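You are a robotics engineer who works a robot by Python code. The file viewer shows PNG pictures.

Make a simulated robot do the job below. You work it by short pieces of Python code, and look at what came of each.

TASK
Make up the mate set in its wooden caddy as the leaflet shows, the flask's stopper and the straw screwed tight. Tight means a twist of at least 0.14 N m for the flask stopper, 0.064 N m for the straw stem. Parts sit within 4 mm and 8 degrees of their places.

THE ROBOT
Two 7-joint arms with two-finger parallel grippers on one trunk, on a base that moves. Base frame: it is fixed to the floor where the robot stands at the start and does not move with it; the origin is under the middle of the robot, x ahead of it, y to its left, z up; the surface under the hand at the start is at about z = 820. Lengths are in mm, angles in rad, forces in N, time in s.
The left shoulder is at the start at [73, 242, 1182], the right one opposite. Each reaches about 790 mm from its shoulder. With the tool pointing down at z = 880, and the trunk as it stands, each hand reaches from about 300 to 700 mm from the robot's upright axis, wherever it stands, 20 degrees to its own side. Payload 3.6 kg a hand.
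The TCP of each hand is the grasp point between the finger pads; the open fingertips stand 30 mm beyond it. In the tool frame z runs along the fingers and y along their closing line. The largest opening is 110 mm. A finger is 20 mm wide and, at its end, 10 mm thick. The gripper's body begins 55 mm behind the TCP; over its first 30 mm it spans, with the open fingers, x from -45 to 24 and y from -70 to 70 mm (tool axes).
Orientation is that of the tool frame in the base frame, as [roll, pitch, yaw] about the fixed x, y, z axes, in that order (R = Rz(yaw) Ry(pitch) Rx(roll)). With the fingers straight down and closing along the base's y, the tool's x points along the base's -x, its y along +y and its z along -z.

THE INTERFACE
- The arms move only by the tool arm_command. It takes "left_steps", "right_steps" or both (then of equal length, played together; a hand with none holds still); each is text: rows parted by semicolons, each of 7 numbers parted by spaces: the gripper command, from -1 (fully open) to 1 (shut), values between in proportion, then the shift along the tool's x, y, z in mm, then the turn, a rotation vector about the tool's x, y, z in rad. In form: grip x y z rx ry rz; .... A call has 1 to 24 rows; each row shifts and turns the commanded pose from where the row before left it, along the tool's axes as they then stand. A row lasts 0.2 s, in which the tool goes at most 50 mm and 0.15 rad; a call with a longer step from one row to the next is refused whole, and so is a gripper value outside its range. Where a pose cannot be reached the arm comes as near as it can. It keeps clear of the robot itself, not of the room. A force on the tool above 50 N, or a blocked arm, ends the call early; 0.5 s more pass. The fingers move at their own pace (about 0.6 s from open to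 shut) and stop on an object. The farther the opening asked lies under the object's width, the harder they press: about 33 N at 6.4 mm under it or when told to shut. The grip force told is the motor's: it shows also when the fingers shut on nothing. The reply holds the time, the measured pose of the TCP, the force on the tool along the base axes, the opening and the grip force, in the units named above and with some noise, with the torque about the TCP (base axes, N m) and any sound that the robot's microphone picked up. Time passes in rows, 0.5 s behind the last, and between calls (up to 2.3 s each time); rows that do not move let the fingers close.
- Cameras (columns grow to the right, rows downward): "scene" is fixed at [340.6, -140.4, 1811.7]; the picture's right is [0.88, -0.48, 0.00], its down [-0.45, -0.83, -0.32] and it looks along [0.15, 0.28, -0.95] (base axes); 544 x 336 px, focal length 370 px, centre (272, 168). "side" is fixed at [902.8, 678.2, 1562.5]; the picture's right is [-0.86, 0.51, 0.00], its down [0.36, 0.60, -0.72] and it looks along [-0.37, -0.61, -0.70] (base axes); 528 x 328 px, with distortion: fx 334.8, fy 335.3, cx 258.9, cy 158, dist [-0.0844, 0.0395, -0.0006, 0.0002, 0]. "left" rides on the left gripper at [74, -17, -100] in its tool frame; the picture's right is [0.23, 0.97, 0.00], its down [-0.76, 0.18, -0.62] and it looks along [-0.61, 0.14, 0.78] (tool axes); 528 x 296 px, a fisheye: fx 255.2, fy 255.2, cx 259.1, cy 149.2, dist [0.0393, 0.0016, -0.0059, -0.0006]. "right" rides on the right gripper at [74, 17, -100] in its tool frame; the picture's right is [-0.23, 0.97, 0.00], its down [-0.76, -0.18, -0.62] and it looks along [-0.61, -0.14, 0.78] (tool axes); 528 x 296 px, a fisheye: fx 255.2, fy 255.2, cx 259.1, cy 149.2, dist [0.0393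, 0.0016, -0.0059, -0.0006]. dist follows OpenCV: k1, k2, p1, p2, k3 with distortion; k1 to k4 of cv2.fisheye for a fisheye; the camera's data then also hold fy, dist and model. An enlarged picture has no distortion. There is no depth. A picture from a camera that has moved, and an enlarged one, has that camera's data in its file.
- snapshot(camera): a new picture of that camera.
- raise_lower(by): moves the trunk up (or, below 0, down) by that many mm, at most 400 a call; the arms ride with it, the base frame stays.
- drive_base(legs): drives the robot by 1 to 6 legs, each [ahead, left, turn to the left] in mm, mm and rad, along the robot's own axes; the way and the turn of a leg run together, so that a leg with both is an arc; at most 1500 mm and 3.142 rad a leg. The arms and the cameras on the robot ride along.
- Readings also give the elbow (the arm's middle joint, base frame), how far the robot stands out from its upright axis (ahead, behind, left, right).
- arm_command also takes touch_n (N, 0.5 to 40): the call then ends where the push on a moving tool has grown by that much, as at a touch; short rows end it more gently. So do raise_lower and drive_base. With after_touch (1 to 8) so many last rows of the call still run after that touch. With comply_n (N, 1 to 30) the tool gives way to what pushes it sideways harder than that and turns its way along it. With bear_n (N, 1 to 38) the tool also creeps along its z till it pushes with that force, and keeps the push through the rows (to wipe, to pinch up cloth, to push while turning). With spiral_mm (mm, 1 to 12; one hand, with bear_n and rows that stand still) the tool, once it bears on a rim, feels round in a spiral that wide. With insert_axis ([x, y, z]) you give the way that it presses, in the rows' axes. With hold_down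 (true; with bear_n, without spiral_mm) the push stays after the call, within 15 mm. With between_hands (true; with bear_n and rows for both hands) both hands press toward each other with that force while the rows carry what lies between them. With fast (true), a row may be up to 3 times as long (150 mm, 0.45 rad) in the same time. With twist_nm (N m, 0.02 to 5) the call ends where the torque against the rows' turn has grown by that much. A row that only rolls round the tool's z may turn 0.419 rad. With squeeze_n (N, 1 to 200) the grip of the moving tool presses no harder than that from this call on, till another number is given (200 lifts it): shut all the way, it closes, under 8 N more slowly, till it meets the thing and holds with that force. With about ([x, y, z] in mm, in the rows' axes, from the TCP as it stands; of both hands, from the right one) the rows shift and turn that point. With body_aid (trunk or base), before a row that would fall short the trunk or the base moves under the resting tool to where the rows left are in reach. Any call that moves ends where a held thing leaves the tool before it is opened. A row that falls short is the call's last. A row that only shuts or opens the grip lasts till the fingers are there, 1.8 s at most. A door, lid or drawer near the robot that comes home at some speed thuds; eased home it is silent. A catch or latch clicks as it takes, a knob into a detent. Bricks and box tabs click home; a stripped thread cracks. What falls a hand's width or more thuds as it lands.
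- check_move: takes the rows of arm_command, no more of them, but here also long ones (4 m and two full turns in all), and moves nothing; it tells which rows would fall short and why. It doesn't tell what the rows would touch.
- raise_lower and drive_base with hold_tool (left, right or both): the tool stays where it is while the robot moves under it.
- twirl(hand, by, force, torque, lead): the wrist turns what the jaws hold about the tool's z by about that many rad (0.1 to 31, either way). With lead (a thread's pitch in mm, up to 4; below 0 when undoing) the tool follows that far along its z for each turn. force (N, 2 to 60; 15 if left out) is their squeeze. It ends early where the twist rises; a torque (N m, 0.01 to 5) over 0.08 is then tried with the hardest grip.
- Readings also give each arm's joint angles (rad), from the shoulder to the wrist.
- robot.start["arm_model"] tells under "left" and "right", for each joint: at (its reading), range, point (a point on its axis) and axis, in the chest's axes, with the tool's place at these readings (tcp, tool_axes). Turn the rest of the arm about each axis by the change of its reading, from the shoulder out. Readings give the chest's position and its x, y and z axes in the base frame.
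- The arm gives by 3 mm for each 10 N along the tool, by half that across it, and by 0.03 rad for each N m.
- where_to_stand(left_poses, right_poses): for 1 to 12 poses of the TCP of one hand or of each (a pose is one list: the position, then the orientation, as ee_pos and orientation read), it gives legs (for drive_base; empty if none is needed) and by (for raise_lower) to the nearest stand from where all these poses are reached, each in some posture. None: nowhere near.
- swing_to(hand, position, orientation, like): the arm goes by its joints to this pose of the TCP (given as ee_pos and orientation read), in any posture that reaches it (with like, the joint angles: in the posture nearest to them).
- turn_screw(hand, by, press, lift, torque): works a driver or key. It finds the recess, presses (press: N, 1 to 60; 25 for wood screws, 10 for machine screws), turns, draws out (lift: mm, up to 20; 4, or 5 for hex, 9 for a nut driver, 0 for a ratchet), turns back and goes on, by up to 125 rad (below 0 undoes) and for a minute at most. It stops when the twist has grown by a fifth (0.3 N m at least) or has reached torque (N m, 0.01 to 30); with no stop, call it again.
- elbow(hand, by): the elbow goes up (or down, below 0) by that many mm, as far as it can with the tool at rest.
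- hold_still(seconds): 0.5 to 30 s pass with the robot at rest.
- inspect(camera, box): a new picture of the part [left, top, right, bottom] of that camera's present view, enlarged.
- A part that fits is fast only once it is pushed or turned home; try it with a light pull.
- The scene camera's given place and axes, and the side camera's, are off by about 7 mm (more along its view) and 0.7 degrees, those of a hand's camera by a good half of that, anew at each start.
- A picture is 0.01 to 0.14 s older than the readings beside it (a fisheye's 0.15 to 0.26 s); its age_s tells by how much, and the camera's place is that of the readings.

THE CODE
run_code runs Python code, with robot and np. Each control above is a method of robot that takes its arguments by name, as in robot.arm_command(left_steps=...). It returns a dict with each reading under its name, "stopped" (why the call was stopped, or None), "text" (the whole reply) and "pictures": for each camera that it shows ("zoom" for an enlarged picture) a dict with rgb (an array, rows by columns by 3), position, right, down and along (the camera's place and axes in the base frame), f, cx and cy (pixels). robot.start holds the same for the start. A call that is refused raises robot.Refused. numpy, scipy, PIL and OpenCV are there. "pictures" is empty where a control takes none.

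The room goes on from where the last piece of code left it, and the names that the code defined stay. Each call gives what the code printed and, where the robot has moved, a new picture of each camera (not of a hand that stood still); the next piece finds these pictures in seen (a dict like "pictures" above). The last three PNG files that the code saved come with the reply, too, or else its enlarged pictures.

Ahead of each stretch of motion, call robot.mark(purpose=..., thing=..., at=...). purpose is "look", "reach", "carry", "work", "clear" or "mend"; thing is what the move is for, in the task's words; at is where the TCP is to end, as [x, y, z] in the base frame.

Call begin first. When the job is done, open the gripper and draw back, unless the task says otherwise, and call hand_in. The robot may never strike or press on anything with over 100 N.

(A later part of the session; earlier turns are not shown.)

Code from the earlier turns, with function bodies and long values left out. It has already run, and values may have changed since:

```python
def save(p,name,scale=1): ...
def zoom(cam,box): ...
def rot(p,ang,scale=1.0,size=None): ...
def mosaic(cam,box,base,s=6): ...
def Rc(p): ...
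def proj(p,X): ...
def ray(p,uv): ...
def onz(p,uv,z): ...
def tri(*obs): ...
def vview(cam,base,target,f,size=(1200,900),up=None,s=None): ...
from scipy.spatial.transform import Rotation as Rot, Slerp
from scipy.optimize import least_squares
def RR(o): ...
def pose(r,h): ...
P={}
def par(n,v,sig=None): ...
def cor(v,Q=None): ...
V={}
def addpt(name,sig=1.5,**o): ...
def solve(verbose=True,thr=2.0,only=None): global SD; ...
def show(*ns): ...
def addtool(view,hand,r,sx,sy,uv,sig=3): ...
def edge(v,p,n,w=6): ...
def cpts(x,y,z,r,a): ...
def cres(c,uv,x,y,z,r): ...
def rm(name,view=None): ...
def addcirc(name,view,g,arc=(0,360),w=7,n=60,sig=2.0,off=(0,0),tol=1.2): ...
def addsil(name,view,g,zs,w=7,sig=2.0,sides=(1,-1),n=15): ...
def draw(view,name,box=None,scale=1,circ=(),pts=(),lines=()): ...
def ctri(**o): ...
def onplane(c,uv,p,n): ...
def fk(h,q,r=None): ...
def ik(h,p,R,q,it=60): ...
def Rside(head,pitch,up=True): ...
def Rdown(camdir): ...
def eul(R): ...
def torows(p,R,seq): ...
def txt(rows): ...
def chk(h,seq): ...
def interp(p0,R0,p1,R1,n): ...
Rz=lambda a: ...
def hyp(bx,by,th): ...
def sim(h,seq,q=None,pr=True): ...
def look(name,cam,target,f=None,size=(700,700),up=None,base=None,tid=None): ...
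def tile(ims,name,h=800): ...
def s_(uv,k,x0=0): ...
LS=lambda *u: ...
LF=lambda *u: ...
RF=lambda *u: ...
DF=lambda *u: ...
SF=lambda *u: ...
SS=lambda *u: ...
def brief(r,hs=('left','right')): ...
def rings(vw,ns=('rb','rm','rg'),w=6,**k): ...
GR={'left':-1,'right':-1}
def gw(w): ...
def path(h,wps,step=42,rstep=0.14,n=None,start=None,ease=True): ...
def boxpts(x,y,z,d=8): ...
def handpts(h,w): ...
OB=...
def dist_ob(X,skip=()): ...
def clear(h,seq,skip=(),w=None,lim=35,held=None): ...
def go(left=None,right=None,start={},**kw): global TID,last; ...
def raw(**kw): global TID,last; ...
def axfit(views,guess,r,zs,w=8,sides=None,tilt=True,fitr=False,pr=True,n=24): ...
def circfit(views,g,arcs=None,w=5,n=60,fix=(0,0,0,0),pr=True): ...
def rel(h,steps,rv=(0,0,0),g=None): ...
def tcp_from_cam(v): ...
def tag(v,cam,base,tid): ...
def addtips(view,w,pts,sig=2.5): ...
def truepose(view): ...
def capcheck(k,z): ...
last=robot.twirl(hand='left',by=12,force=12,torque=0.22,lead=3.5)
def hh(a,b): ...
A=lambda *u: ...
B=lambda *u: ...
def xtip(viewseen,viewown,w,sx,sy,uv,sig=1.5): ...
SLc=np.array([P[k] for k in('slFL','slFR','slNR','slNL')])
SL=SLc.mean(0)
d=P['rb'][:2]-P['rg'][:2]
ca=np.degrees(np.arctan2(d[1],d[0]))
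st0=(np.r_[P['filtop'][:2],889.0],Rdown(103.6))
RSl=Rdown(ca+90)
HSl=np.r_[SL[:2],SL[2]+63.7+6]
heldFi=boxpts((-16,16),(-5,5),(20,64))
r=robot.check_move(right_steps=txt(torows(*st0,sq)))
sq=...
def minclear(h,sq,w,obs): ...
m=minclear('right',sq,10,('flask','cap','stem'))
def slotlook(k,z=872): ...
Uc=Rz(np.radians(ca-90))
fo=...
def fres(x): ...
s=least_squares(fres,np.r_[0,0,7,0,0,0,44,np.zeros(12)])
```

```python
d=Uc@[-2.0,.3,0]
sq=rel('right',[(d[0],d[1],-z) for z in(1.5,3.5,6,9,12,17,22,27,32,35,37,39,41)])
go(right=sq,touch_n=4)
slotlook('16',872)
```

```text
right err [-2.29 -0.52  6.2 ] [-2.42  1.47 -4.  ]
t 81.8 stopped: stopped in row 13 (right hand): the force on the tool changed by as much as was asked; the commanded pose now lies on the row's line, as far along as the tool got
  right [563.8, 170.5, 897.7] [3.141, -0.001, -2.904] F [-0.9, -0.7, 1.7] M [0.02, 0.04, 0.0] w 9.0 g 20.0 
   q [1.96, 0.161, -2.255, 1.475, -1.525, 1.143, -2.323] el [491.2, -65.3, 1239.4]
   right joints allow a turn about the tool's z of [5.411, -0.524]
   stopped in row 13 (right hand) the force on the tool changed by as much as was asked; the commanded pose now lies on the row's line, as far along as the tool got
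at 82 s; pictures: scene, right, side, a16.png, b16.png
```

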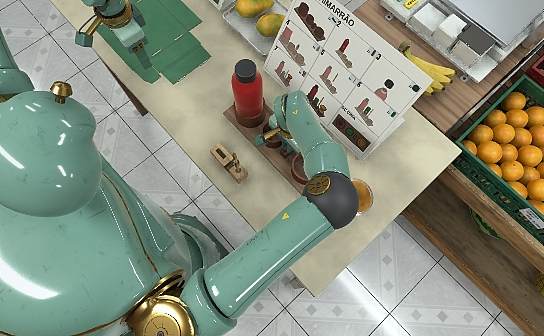

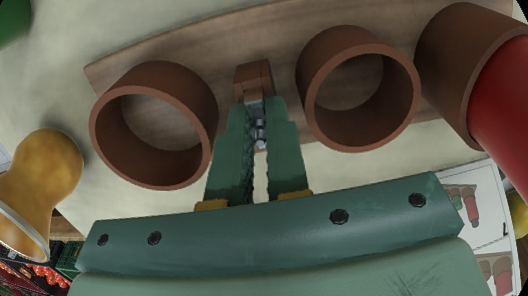

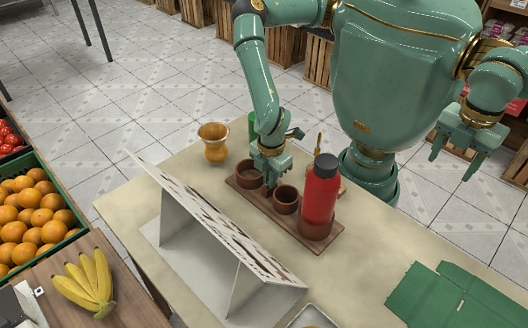

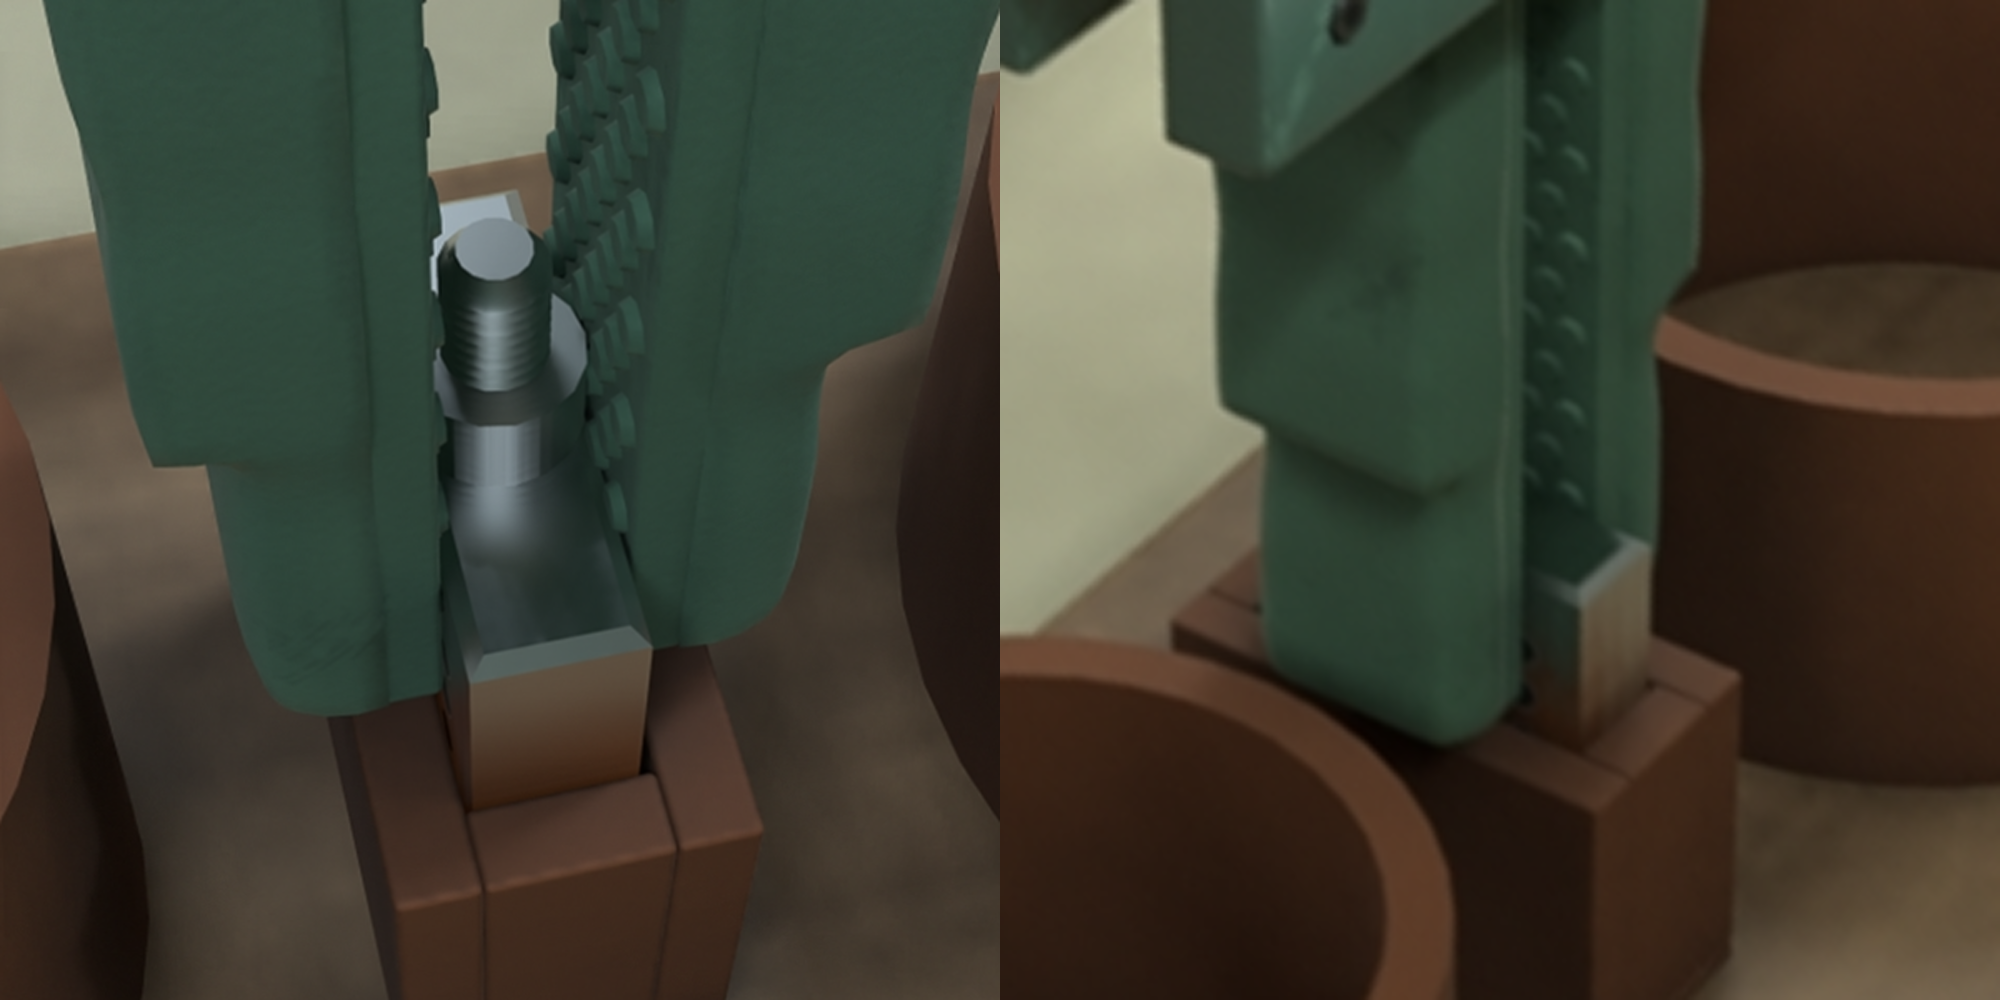

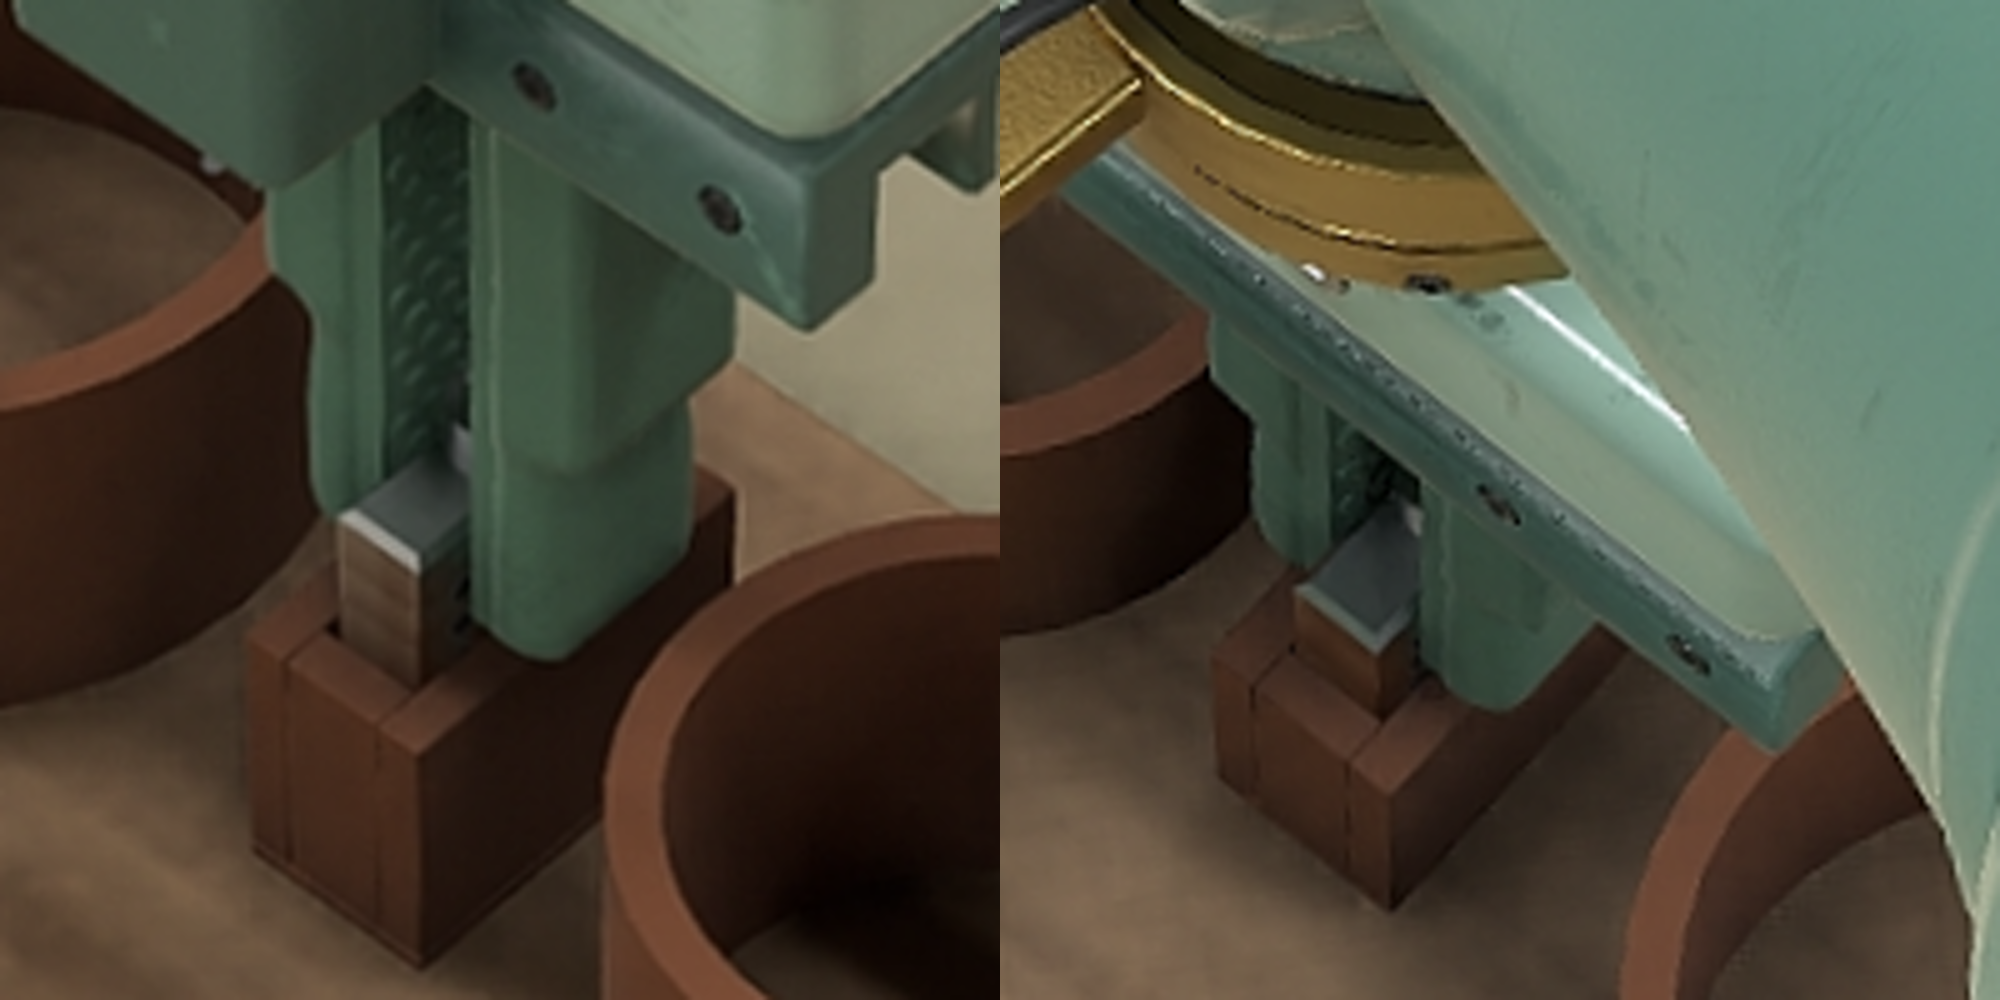

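```python
SM=P['stemtop'][:2].copy()
st0=(np.r_[SL[:2]+[-.6,.1],896.5],RSl)
GR['right']=gw(18)
sq=[(gw(18),*st0)]+path('right',[(gw(18),st0[0]+[0,0,40],RSl),(gw(30),[535,172,1000],RSl),(gw(36),[470,175,1042],RSl),(gw(36),[*SM,1034],RSl)],start=st0,step=34)
OB['filter']=(*SL[:2],895,5);clear('right',sq)
robot.mark(purpose='reach',thing="straw's stem",at=[*SM,944])
go(right=sq,start={'right':st0})
look('R17','right',[*SM,950],f=1200,size=(700,700));look('L17','left',[*SM,940],size=(700,700));look('D17','side',[*SM,940],size=(500,500))
sb=np.array([P[k] for k in('sbFL','sbFR','sbNR','sbNL','sbFL')])
tile([draw(k,None,lines=[sb],pts=[P['stemtop']]) for k in('R17','L17','D17')],'a17.png',700)
look('Rs17','right',[*SL[:2],880],size=(300,300));look('Ls17','left',[*SL[:2],880],size=(200,200));look('Ds17','side',[*SL[:2],880],size=(150,150))
tile([V[k] for k in('Rs17','Ls17','Ds17')],'b17.png',600)
```

```text
right 10 rows; near: {('finger', 'rm'): (7.3, 1), ('finger', 'rg'): (13.4, 1), ('finger', 'filter'): (3.8, 1), ('cam', 'stem'): (33.5, 0), ('finger', 'stem'): (15.3, 9)} q [ 2.34  0.19 -2.05  2.01 -1.44  1.24 -1.93] 0.0
right err [-2.02 -1.08 -0.2 ] [-5.67 -0.36  2.48]
t 84.6 stopped: None
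  right [411.8, 176.1, 1033.8] [-3.136, -0.001, -2.9] F [0.4, -0.1, 0.3] M [0.03, 0.03, -0.01] w 36.0 g 0.1 
   q [2.34, 0.183, -2.042, 2.014, -1.438, 1.244, -1.923] el [445.8, -79.9, 1355.0]
   right joints allow a turn about the tool's z of [5.585, -1.047]
at 85 s; pictures: scene, right, side, b17.png
```

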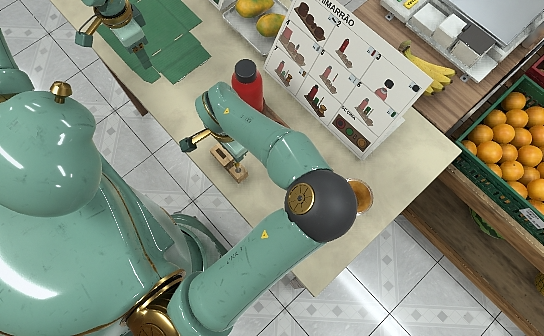

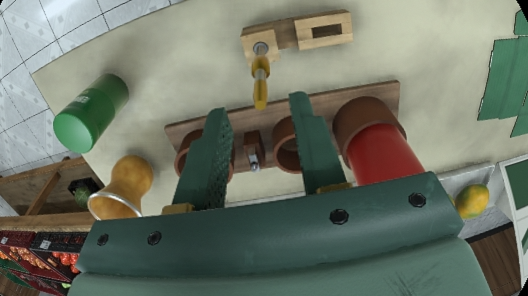

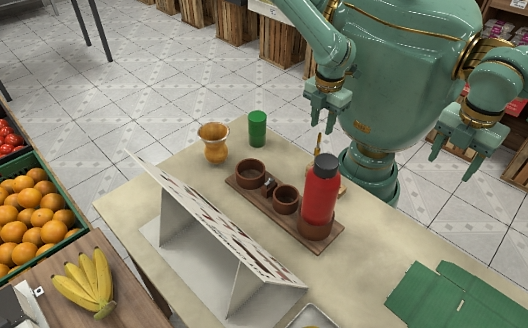

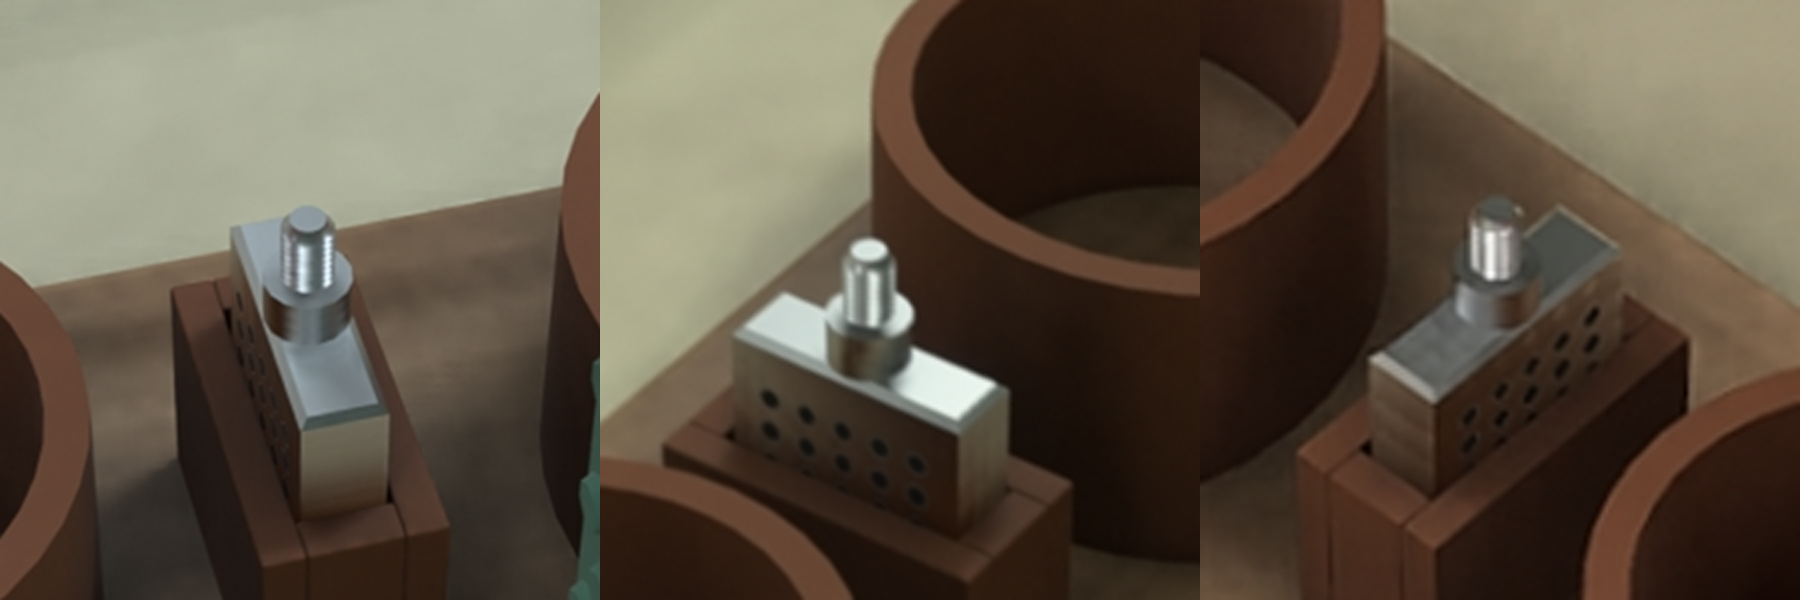

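View /workdir/runs/start0/a17.png

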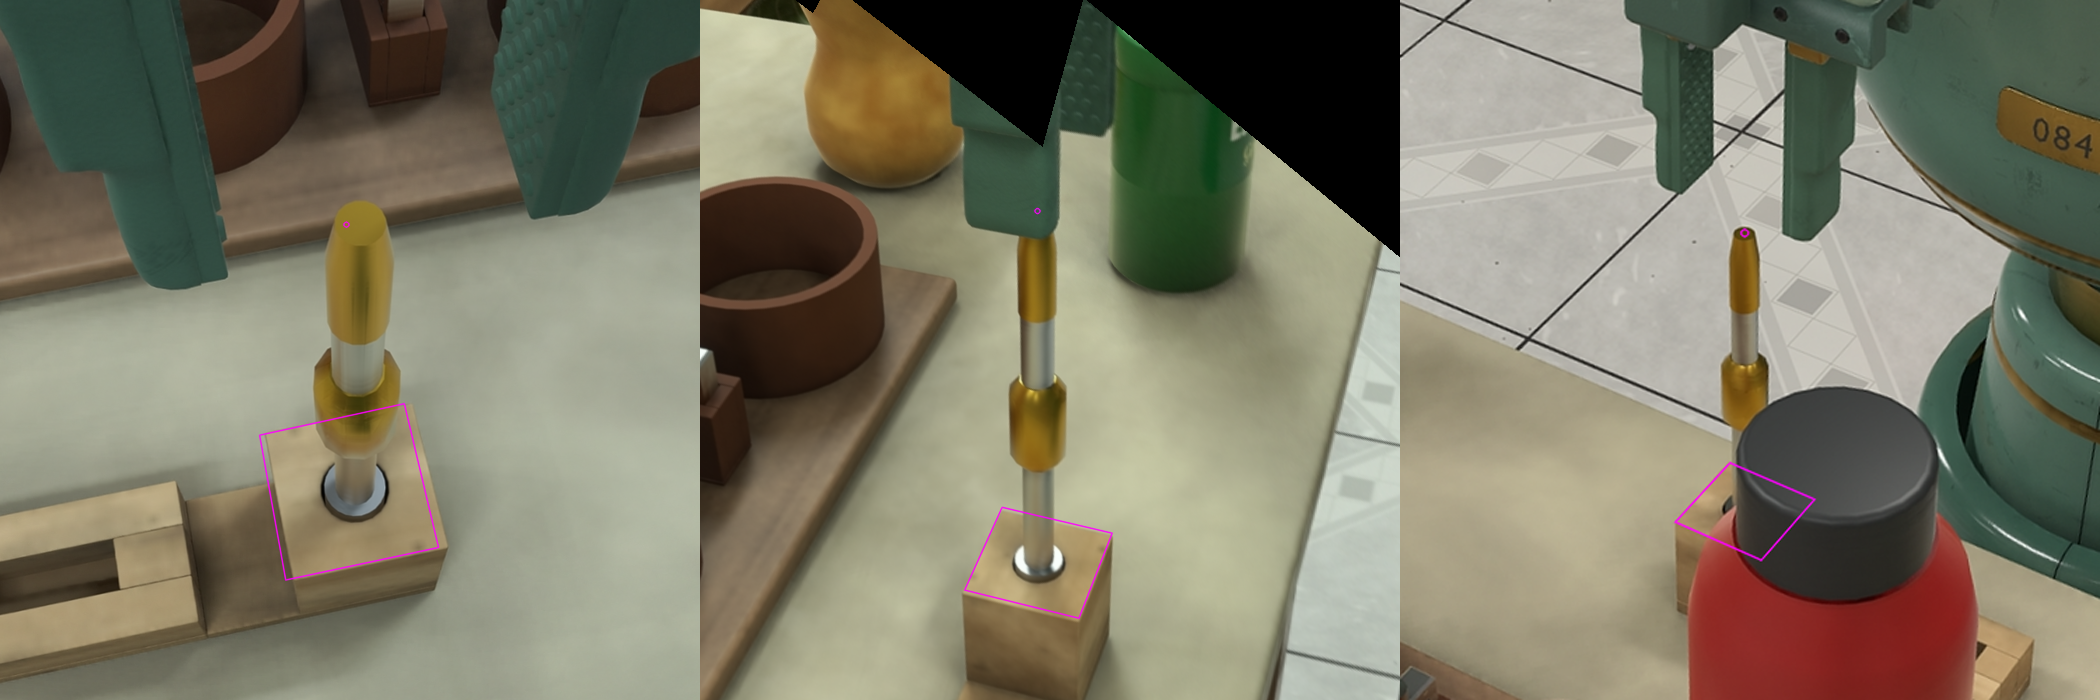

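```python
addpt('stemtop',1,R17=(361,223));addpt('sbNR',1.5,R17=(447,547));addpt('sbNL',1.5,R17=(293,579),L17=(380,621));addpt('sbFL',1.5,L17=(262,593))
RSs=lambda *u:s_(u,2);LSs=lambda *u:s_(u,3,600);DSs=lambda *u:s_(u,4,1200)
addpt('slFL',1,Rs17=RSs(170,290),Ls17=LSs(662,441),Ds17=DSs(1436,549));addpt('slNL',1,Rs17=RSs(262,568),Ls17=LSs(970,583),Ds17=DSs(1690,340));addpt('slNR',1,Rs17=RSs(450,526),Ls17=LSs(1074,486))
addpt('stud',1,Rs17=RSs(308,219),Ls17=LSs(869,250),Ds17=DSs(1495,210))
solve();show('stud','stemtop',V['R17']['tid'],V['L17']['tid'])
p,R=truepose('R17');print(p,eul(R),R.T@(P['stemtop']-p))
SM=P['stemtop'][:2].copy()
sq=path('right',[(gw(34),[*SM,1015],RSl),(gw(30),[*SM,944],RSl)],start=(p,RSl),step=26)
go(right=sq,start={'right':(p,RSl)})
look('R18','right',[*SM,915],f=1200,size=(800,800));look('L18','left',[*SM,920],size=(600,600))
tile([draw(k,None,lines=[sb],pts=[P['stemtop']]) for k in('R18','L18')],'a18.png',1000)
```

```text
cost 85.9 n 2712
  bad slFL VR [-1.73  2.36] 2.1
stud [566.27 170.62 894.72] +- [0.51 0.42 0.83]
stemtop [413.88 176.74 991.1 ] +- [0.4  0.36 0.8 ]
n_right_18 [ 1.33 -0.17 -0.79 -1.48  0.68  0.27] +- [0.44 0.43 0.55 1.14 1.17 1.32]
n_left_18 [-0.27  0.23 -0.3  -0.44 -0.96 -0.45] +- [0.65 0.62 0.66 1.29 1.17 1.29]
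[ 412.3   176.61 1034.2 ] [-3.1368865428810855, 0.0016037911210573519, -2.901097265440124] [-1.5  -0.05 43.1 ]
right err [ 0.92  0.56 -1.4 ] [ 0.87 -1.85  1.48]
t 86.4 stopped: None
  right [414.8, 177.3, 942.6] [-3.142, 0.002, -2.901] F [0.2, 1.3, 0.2] M [-0.05, 0.0, -0.02] w 30.1 g 0.1 
   q [2.162, 0.108, -2.175, 2.004, -1.623, 1.072, -1.745] el [466.2, -50.8, 1302.1]
   right joints allow a turn about the tool's z of [4.712, -1.222]
at 86 s; pictures: scene, right, side, a18.png
```

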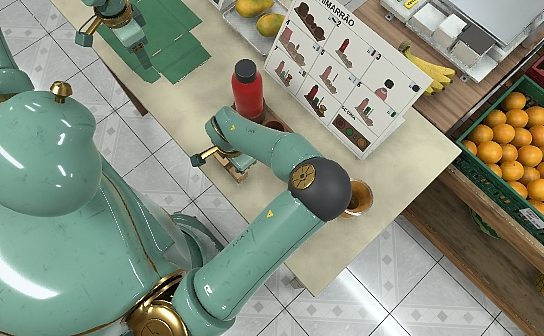

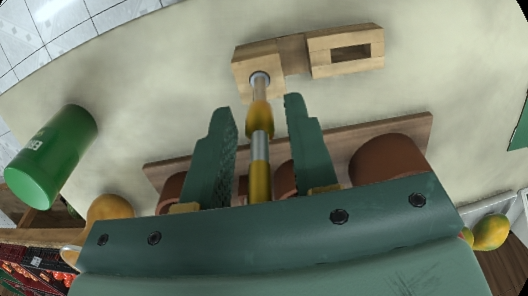

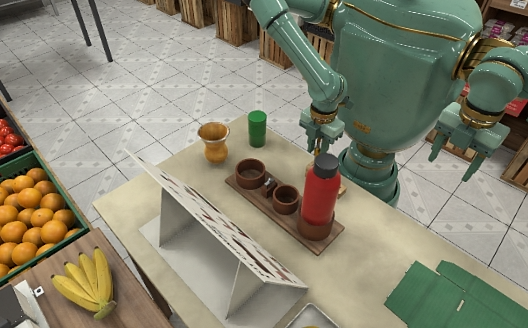

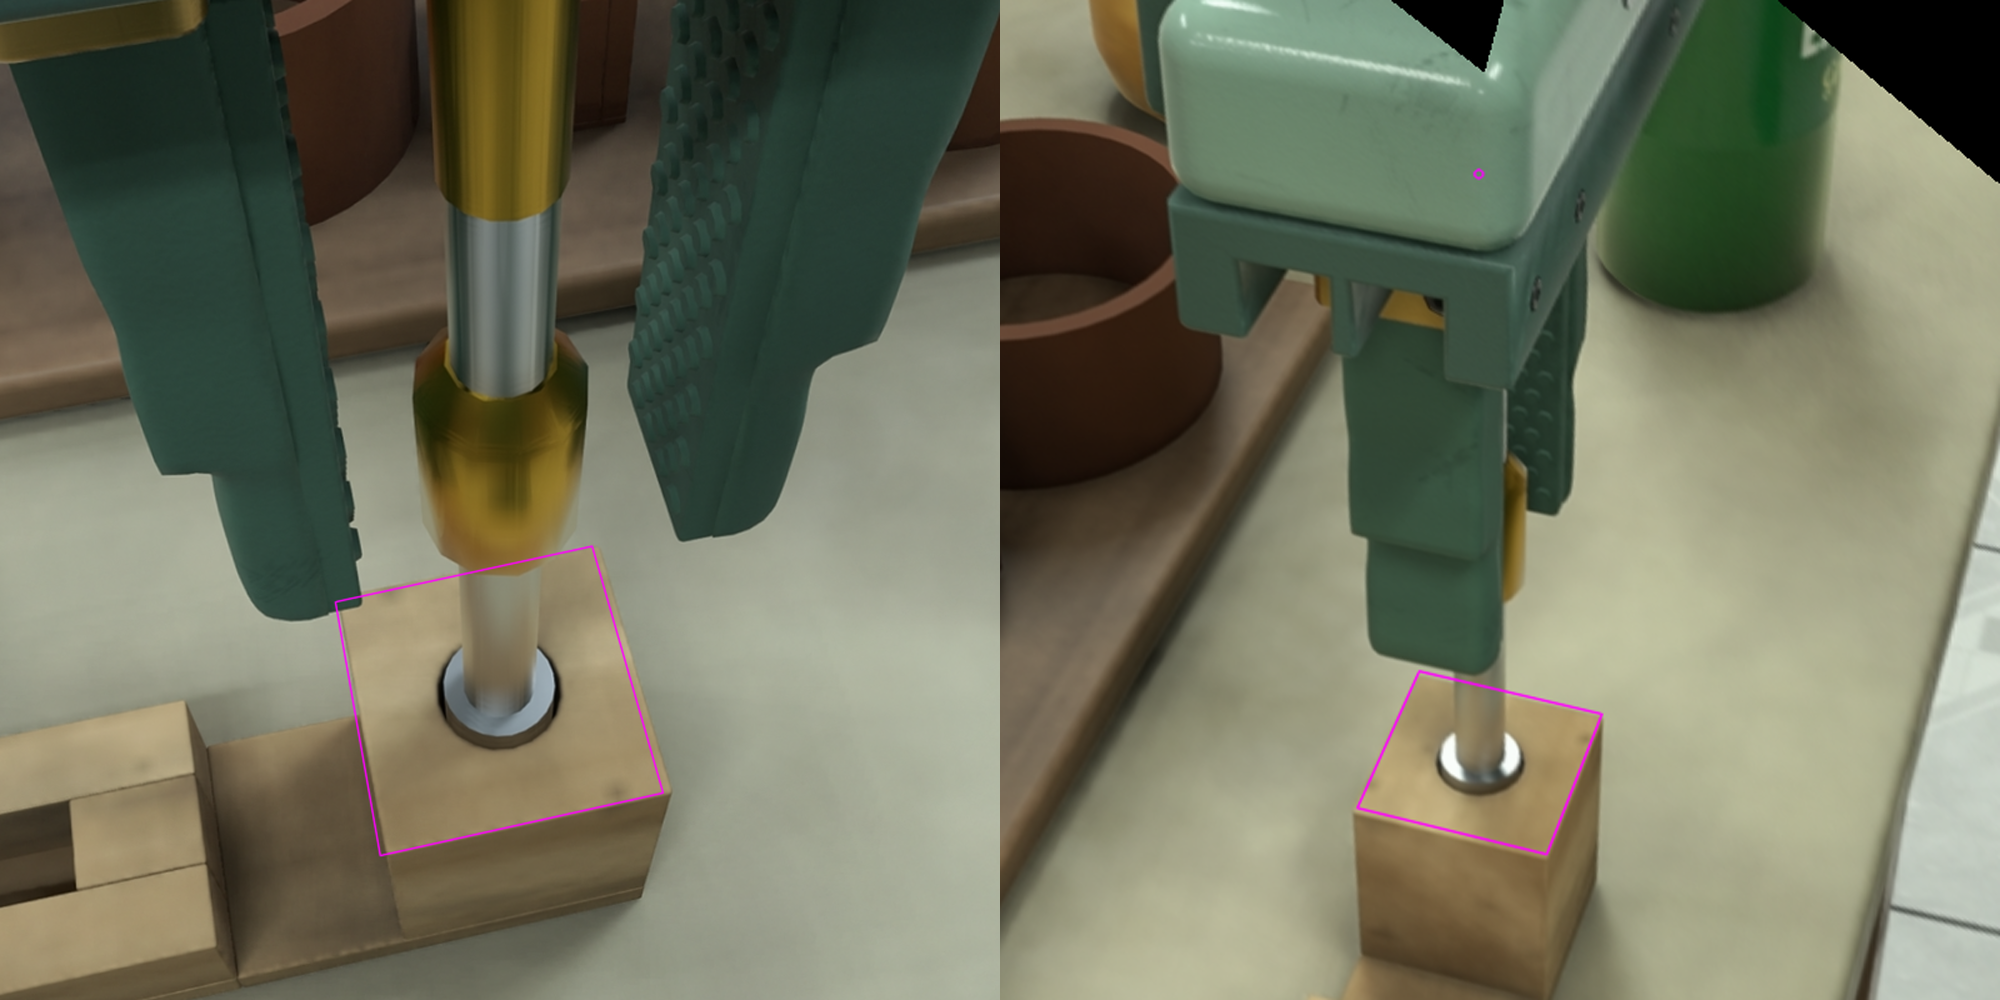

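```python
A=lambda *u:s_(u,1.25);B=lambda *u:s_(u,1000/600,1000)
addpt('sbNR',1.5,R18=A(671,793),L18=B(1603,717));addpt('sbNL',1.5,R18=A(387,856),L18=B(1547,860));addpt('sbFL',1.5,L18=B(1353,811));addpt('sbFR',1.5,R18=A(600,546))
addtips('R18',30.1,{(1,1):A(363,603),(1,-1):A(679,541),(-1,-1):A(628,385)})
xtip('L18','R18',30.1,1,-1,B(1559,516),sig=1)
addpt('sleeve',1,R18=A(499,690),L18=B(1480,757),R17=(355,488),L17=(339,560),Rf0=RF(588,760),Df0=DF(1386,563))
solve();show('stud','stemtop','sleeve',V['R18']['tid'],V['L18']['tid'])
p,R=truepose('R18');print(p,eul(R),R.T@(P['stemtop']-p),R.T@(P['sleeve']-p))
w=15.05
ls=[np.array([p+R@[sx*9.7,w+k,z] for z in(30,-30)]) for sx,k in((1,1),(-1,9))]+[np.array([p+R@[0,0,z] for z in(80,-30)])]
tile([draw(k,None,lines=[sb]+ls) for k in('R18','L18')],'b18.png',900)
```

```text
cost 90.6 n 2741
  bad slFL VR [-1.76  2.4 ] 2.1
stud [566.45 170.65 894.39] +- [0.49 0.4  0.8 ]
stemtop [414.01 176.74 990.78] +- [0.37 0.34 0.77]
sleeve [414.07 176.86 866.43] +- [0.36 0.33 0.77]
n_right_19 [ 0.41  0.16 -0.41 -0.31  0.36  0.28] +- [0.4  0.41 0.51 1.41 1.42 1.47]
n_left_19 [-0.4   0.18 -0.1   0.28 -0.4  -0.59] +- [0.69 0.61 0.67 1.34 1.26 1.32]
[414.94 176.77 942.61] [-3.1411574147255052, 0.0051599196551268545, -2.9013307529253813] [  0.67   0.17 -48.17] [ 1.22  0.33 76.17]
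at 86 s; pictures: b18.png
```

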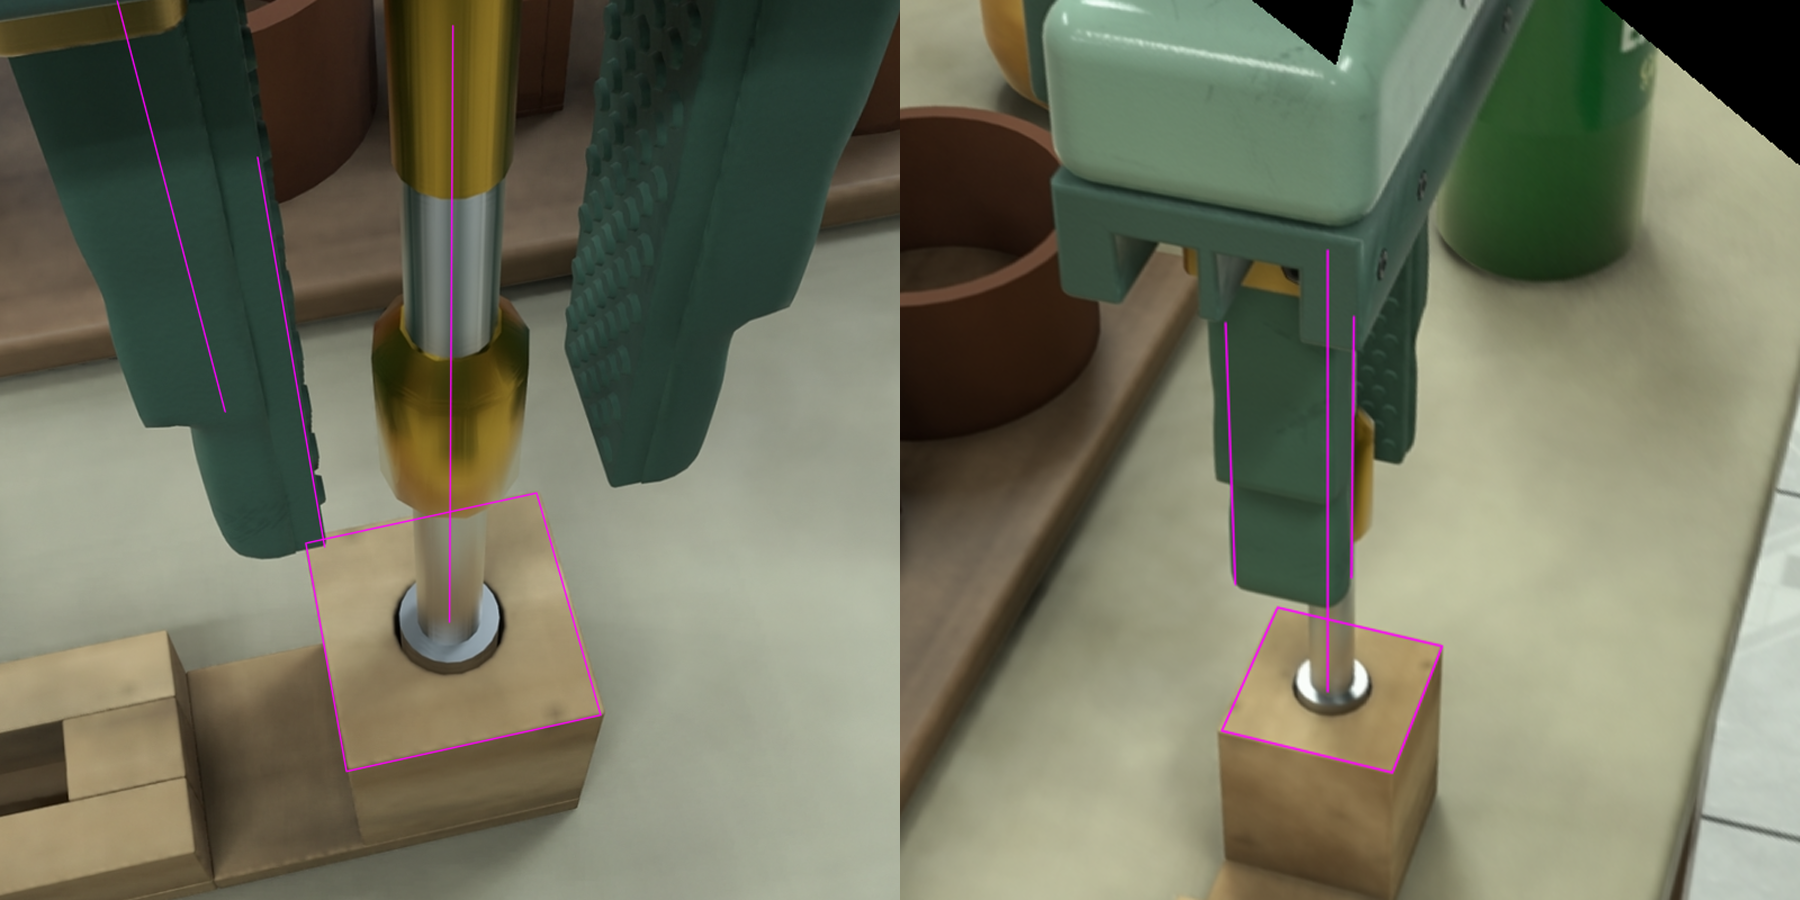

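```python
raw(right_steps=f'{gw(24)} 0.9 0.2 0 0 0.004 0; 1 0 0 0 0 0 0',squeeze_n=25)
assert 12<last['right_width']<18
st0=(np.r_[P['stemtop'][:2],942.6],RSl);SD_=P['stud'].copy();HSt=SD_+[0,0,117.6+6.5]
sq=path('right',[(1,st0[0]+[0,0,50],RSl)],start=st0,step=14)
sq+=path('right',[(1,[440,176,1028],RSl),(1,[530,172,1042],RSl),(1,HSt,RSl)],start=sq[-1][1:],step=30)
OB.pop('stem');clear('right',sq,w=16,held=cpts(0,0,118,7,np.linspace(0,6.28,12)))
robot.mark(purpose='carry',thing="straw's stem",at=(SD_+[0,0,114]).tolist())
go(right=sq,start={'right':st0})
SLsave=SL.copy();slotlook('19',897)
```

```text
t 87.6 stopped: None
  right [413.0, 175.5, 942.3] [3.14, 0.0, -2.901] F [-0.4, 0.4, 0.6] M [0.02, -0.01, 0.02] w 14.5 g 22.8 
   q [2.162, 0.112, -2.173, 2.007, -1.621, 1.072, -1.747] el [467.0, -53.8, 1302.7]
   right joints allow a turn about the tool's z of [4.712, -1.222]
right 13 rows; near: {('held', 'sblock'): (-20.2, 0), ('held', 'table'): (7.5, 0), ('held', 'filter'): (5.7, 12), ('held', 'rm'): (31.3, 12)} q [ 2.19  0.21 -2.17  1.52 -1.42  1.37 -2.47] 0.0
right err [ 1.15 -0.55  0.01] [-1.05  1.8   3.48]
t 90.7 stopped: None
  right [567.6, 170.1, 1018.5] [-3.141, -0.002, -2.899] F [-0.3, -0.5, 0.1] M [0.01, 0.0, 0.04] w 14.5 g 22.9 
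   q [2.192, 0.211, -2.173, 1.517, -1.421, 1.37, -2.475] el [468.0, -84.4, 1311.6]
   right joints allow a turn about the tool's z of [5.585, -0.524]
at 91 s; pictures: scene, right, side, a19.png, b19.png
```

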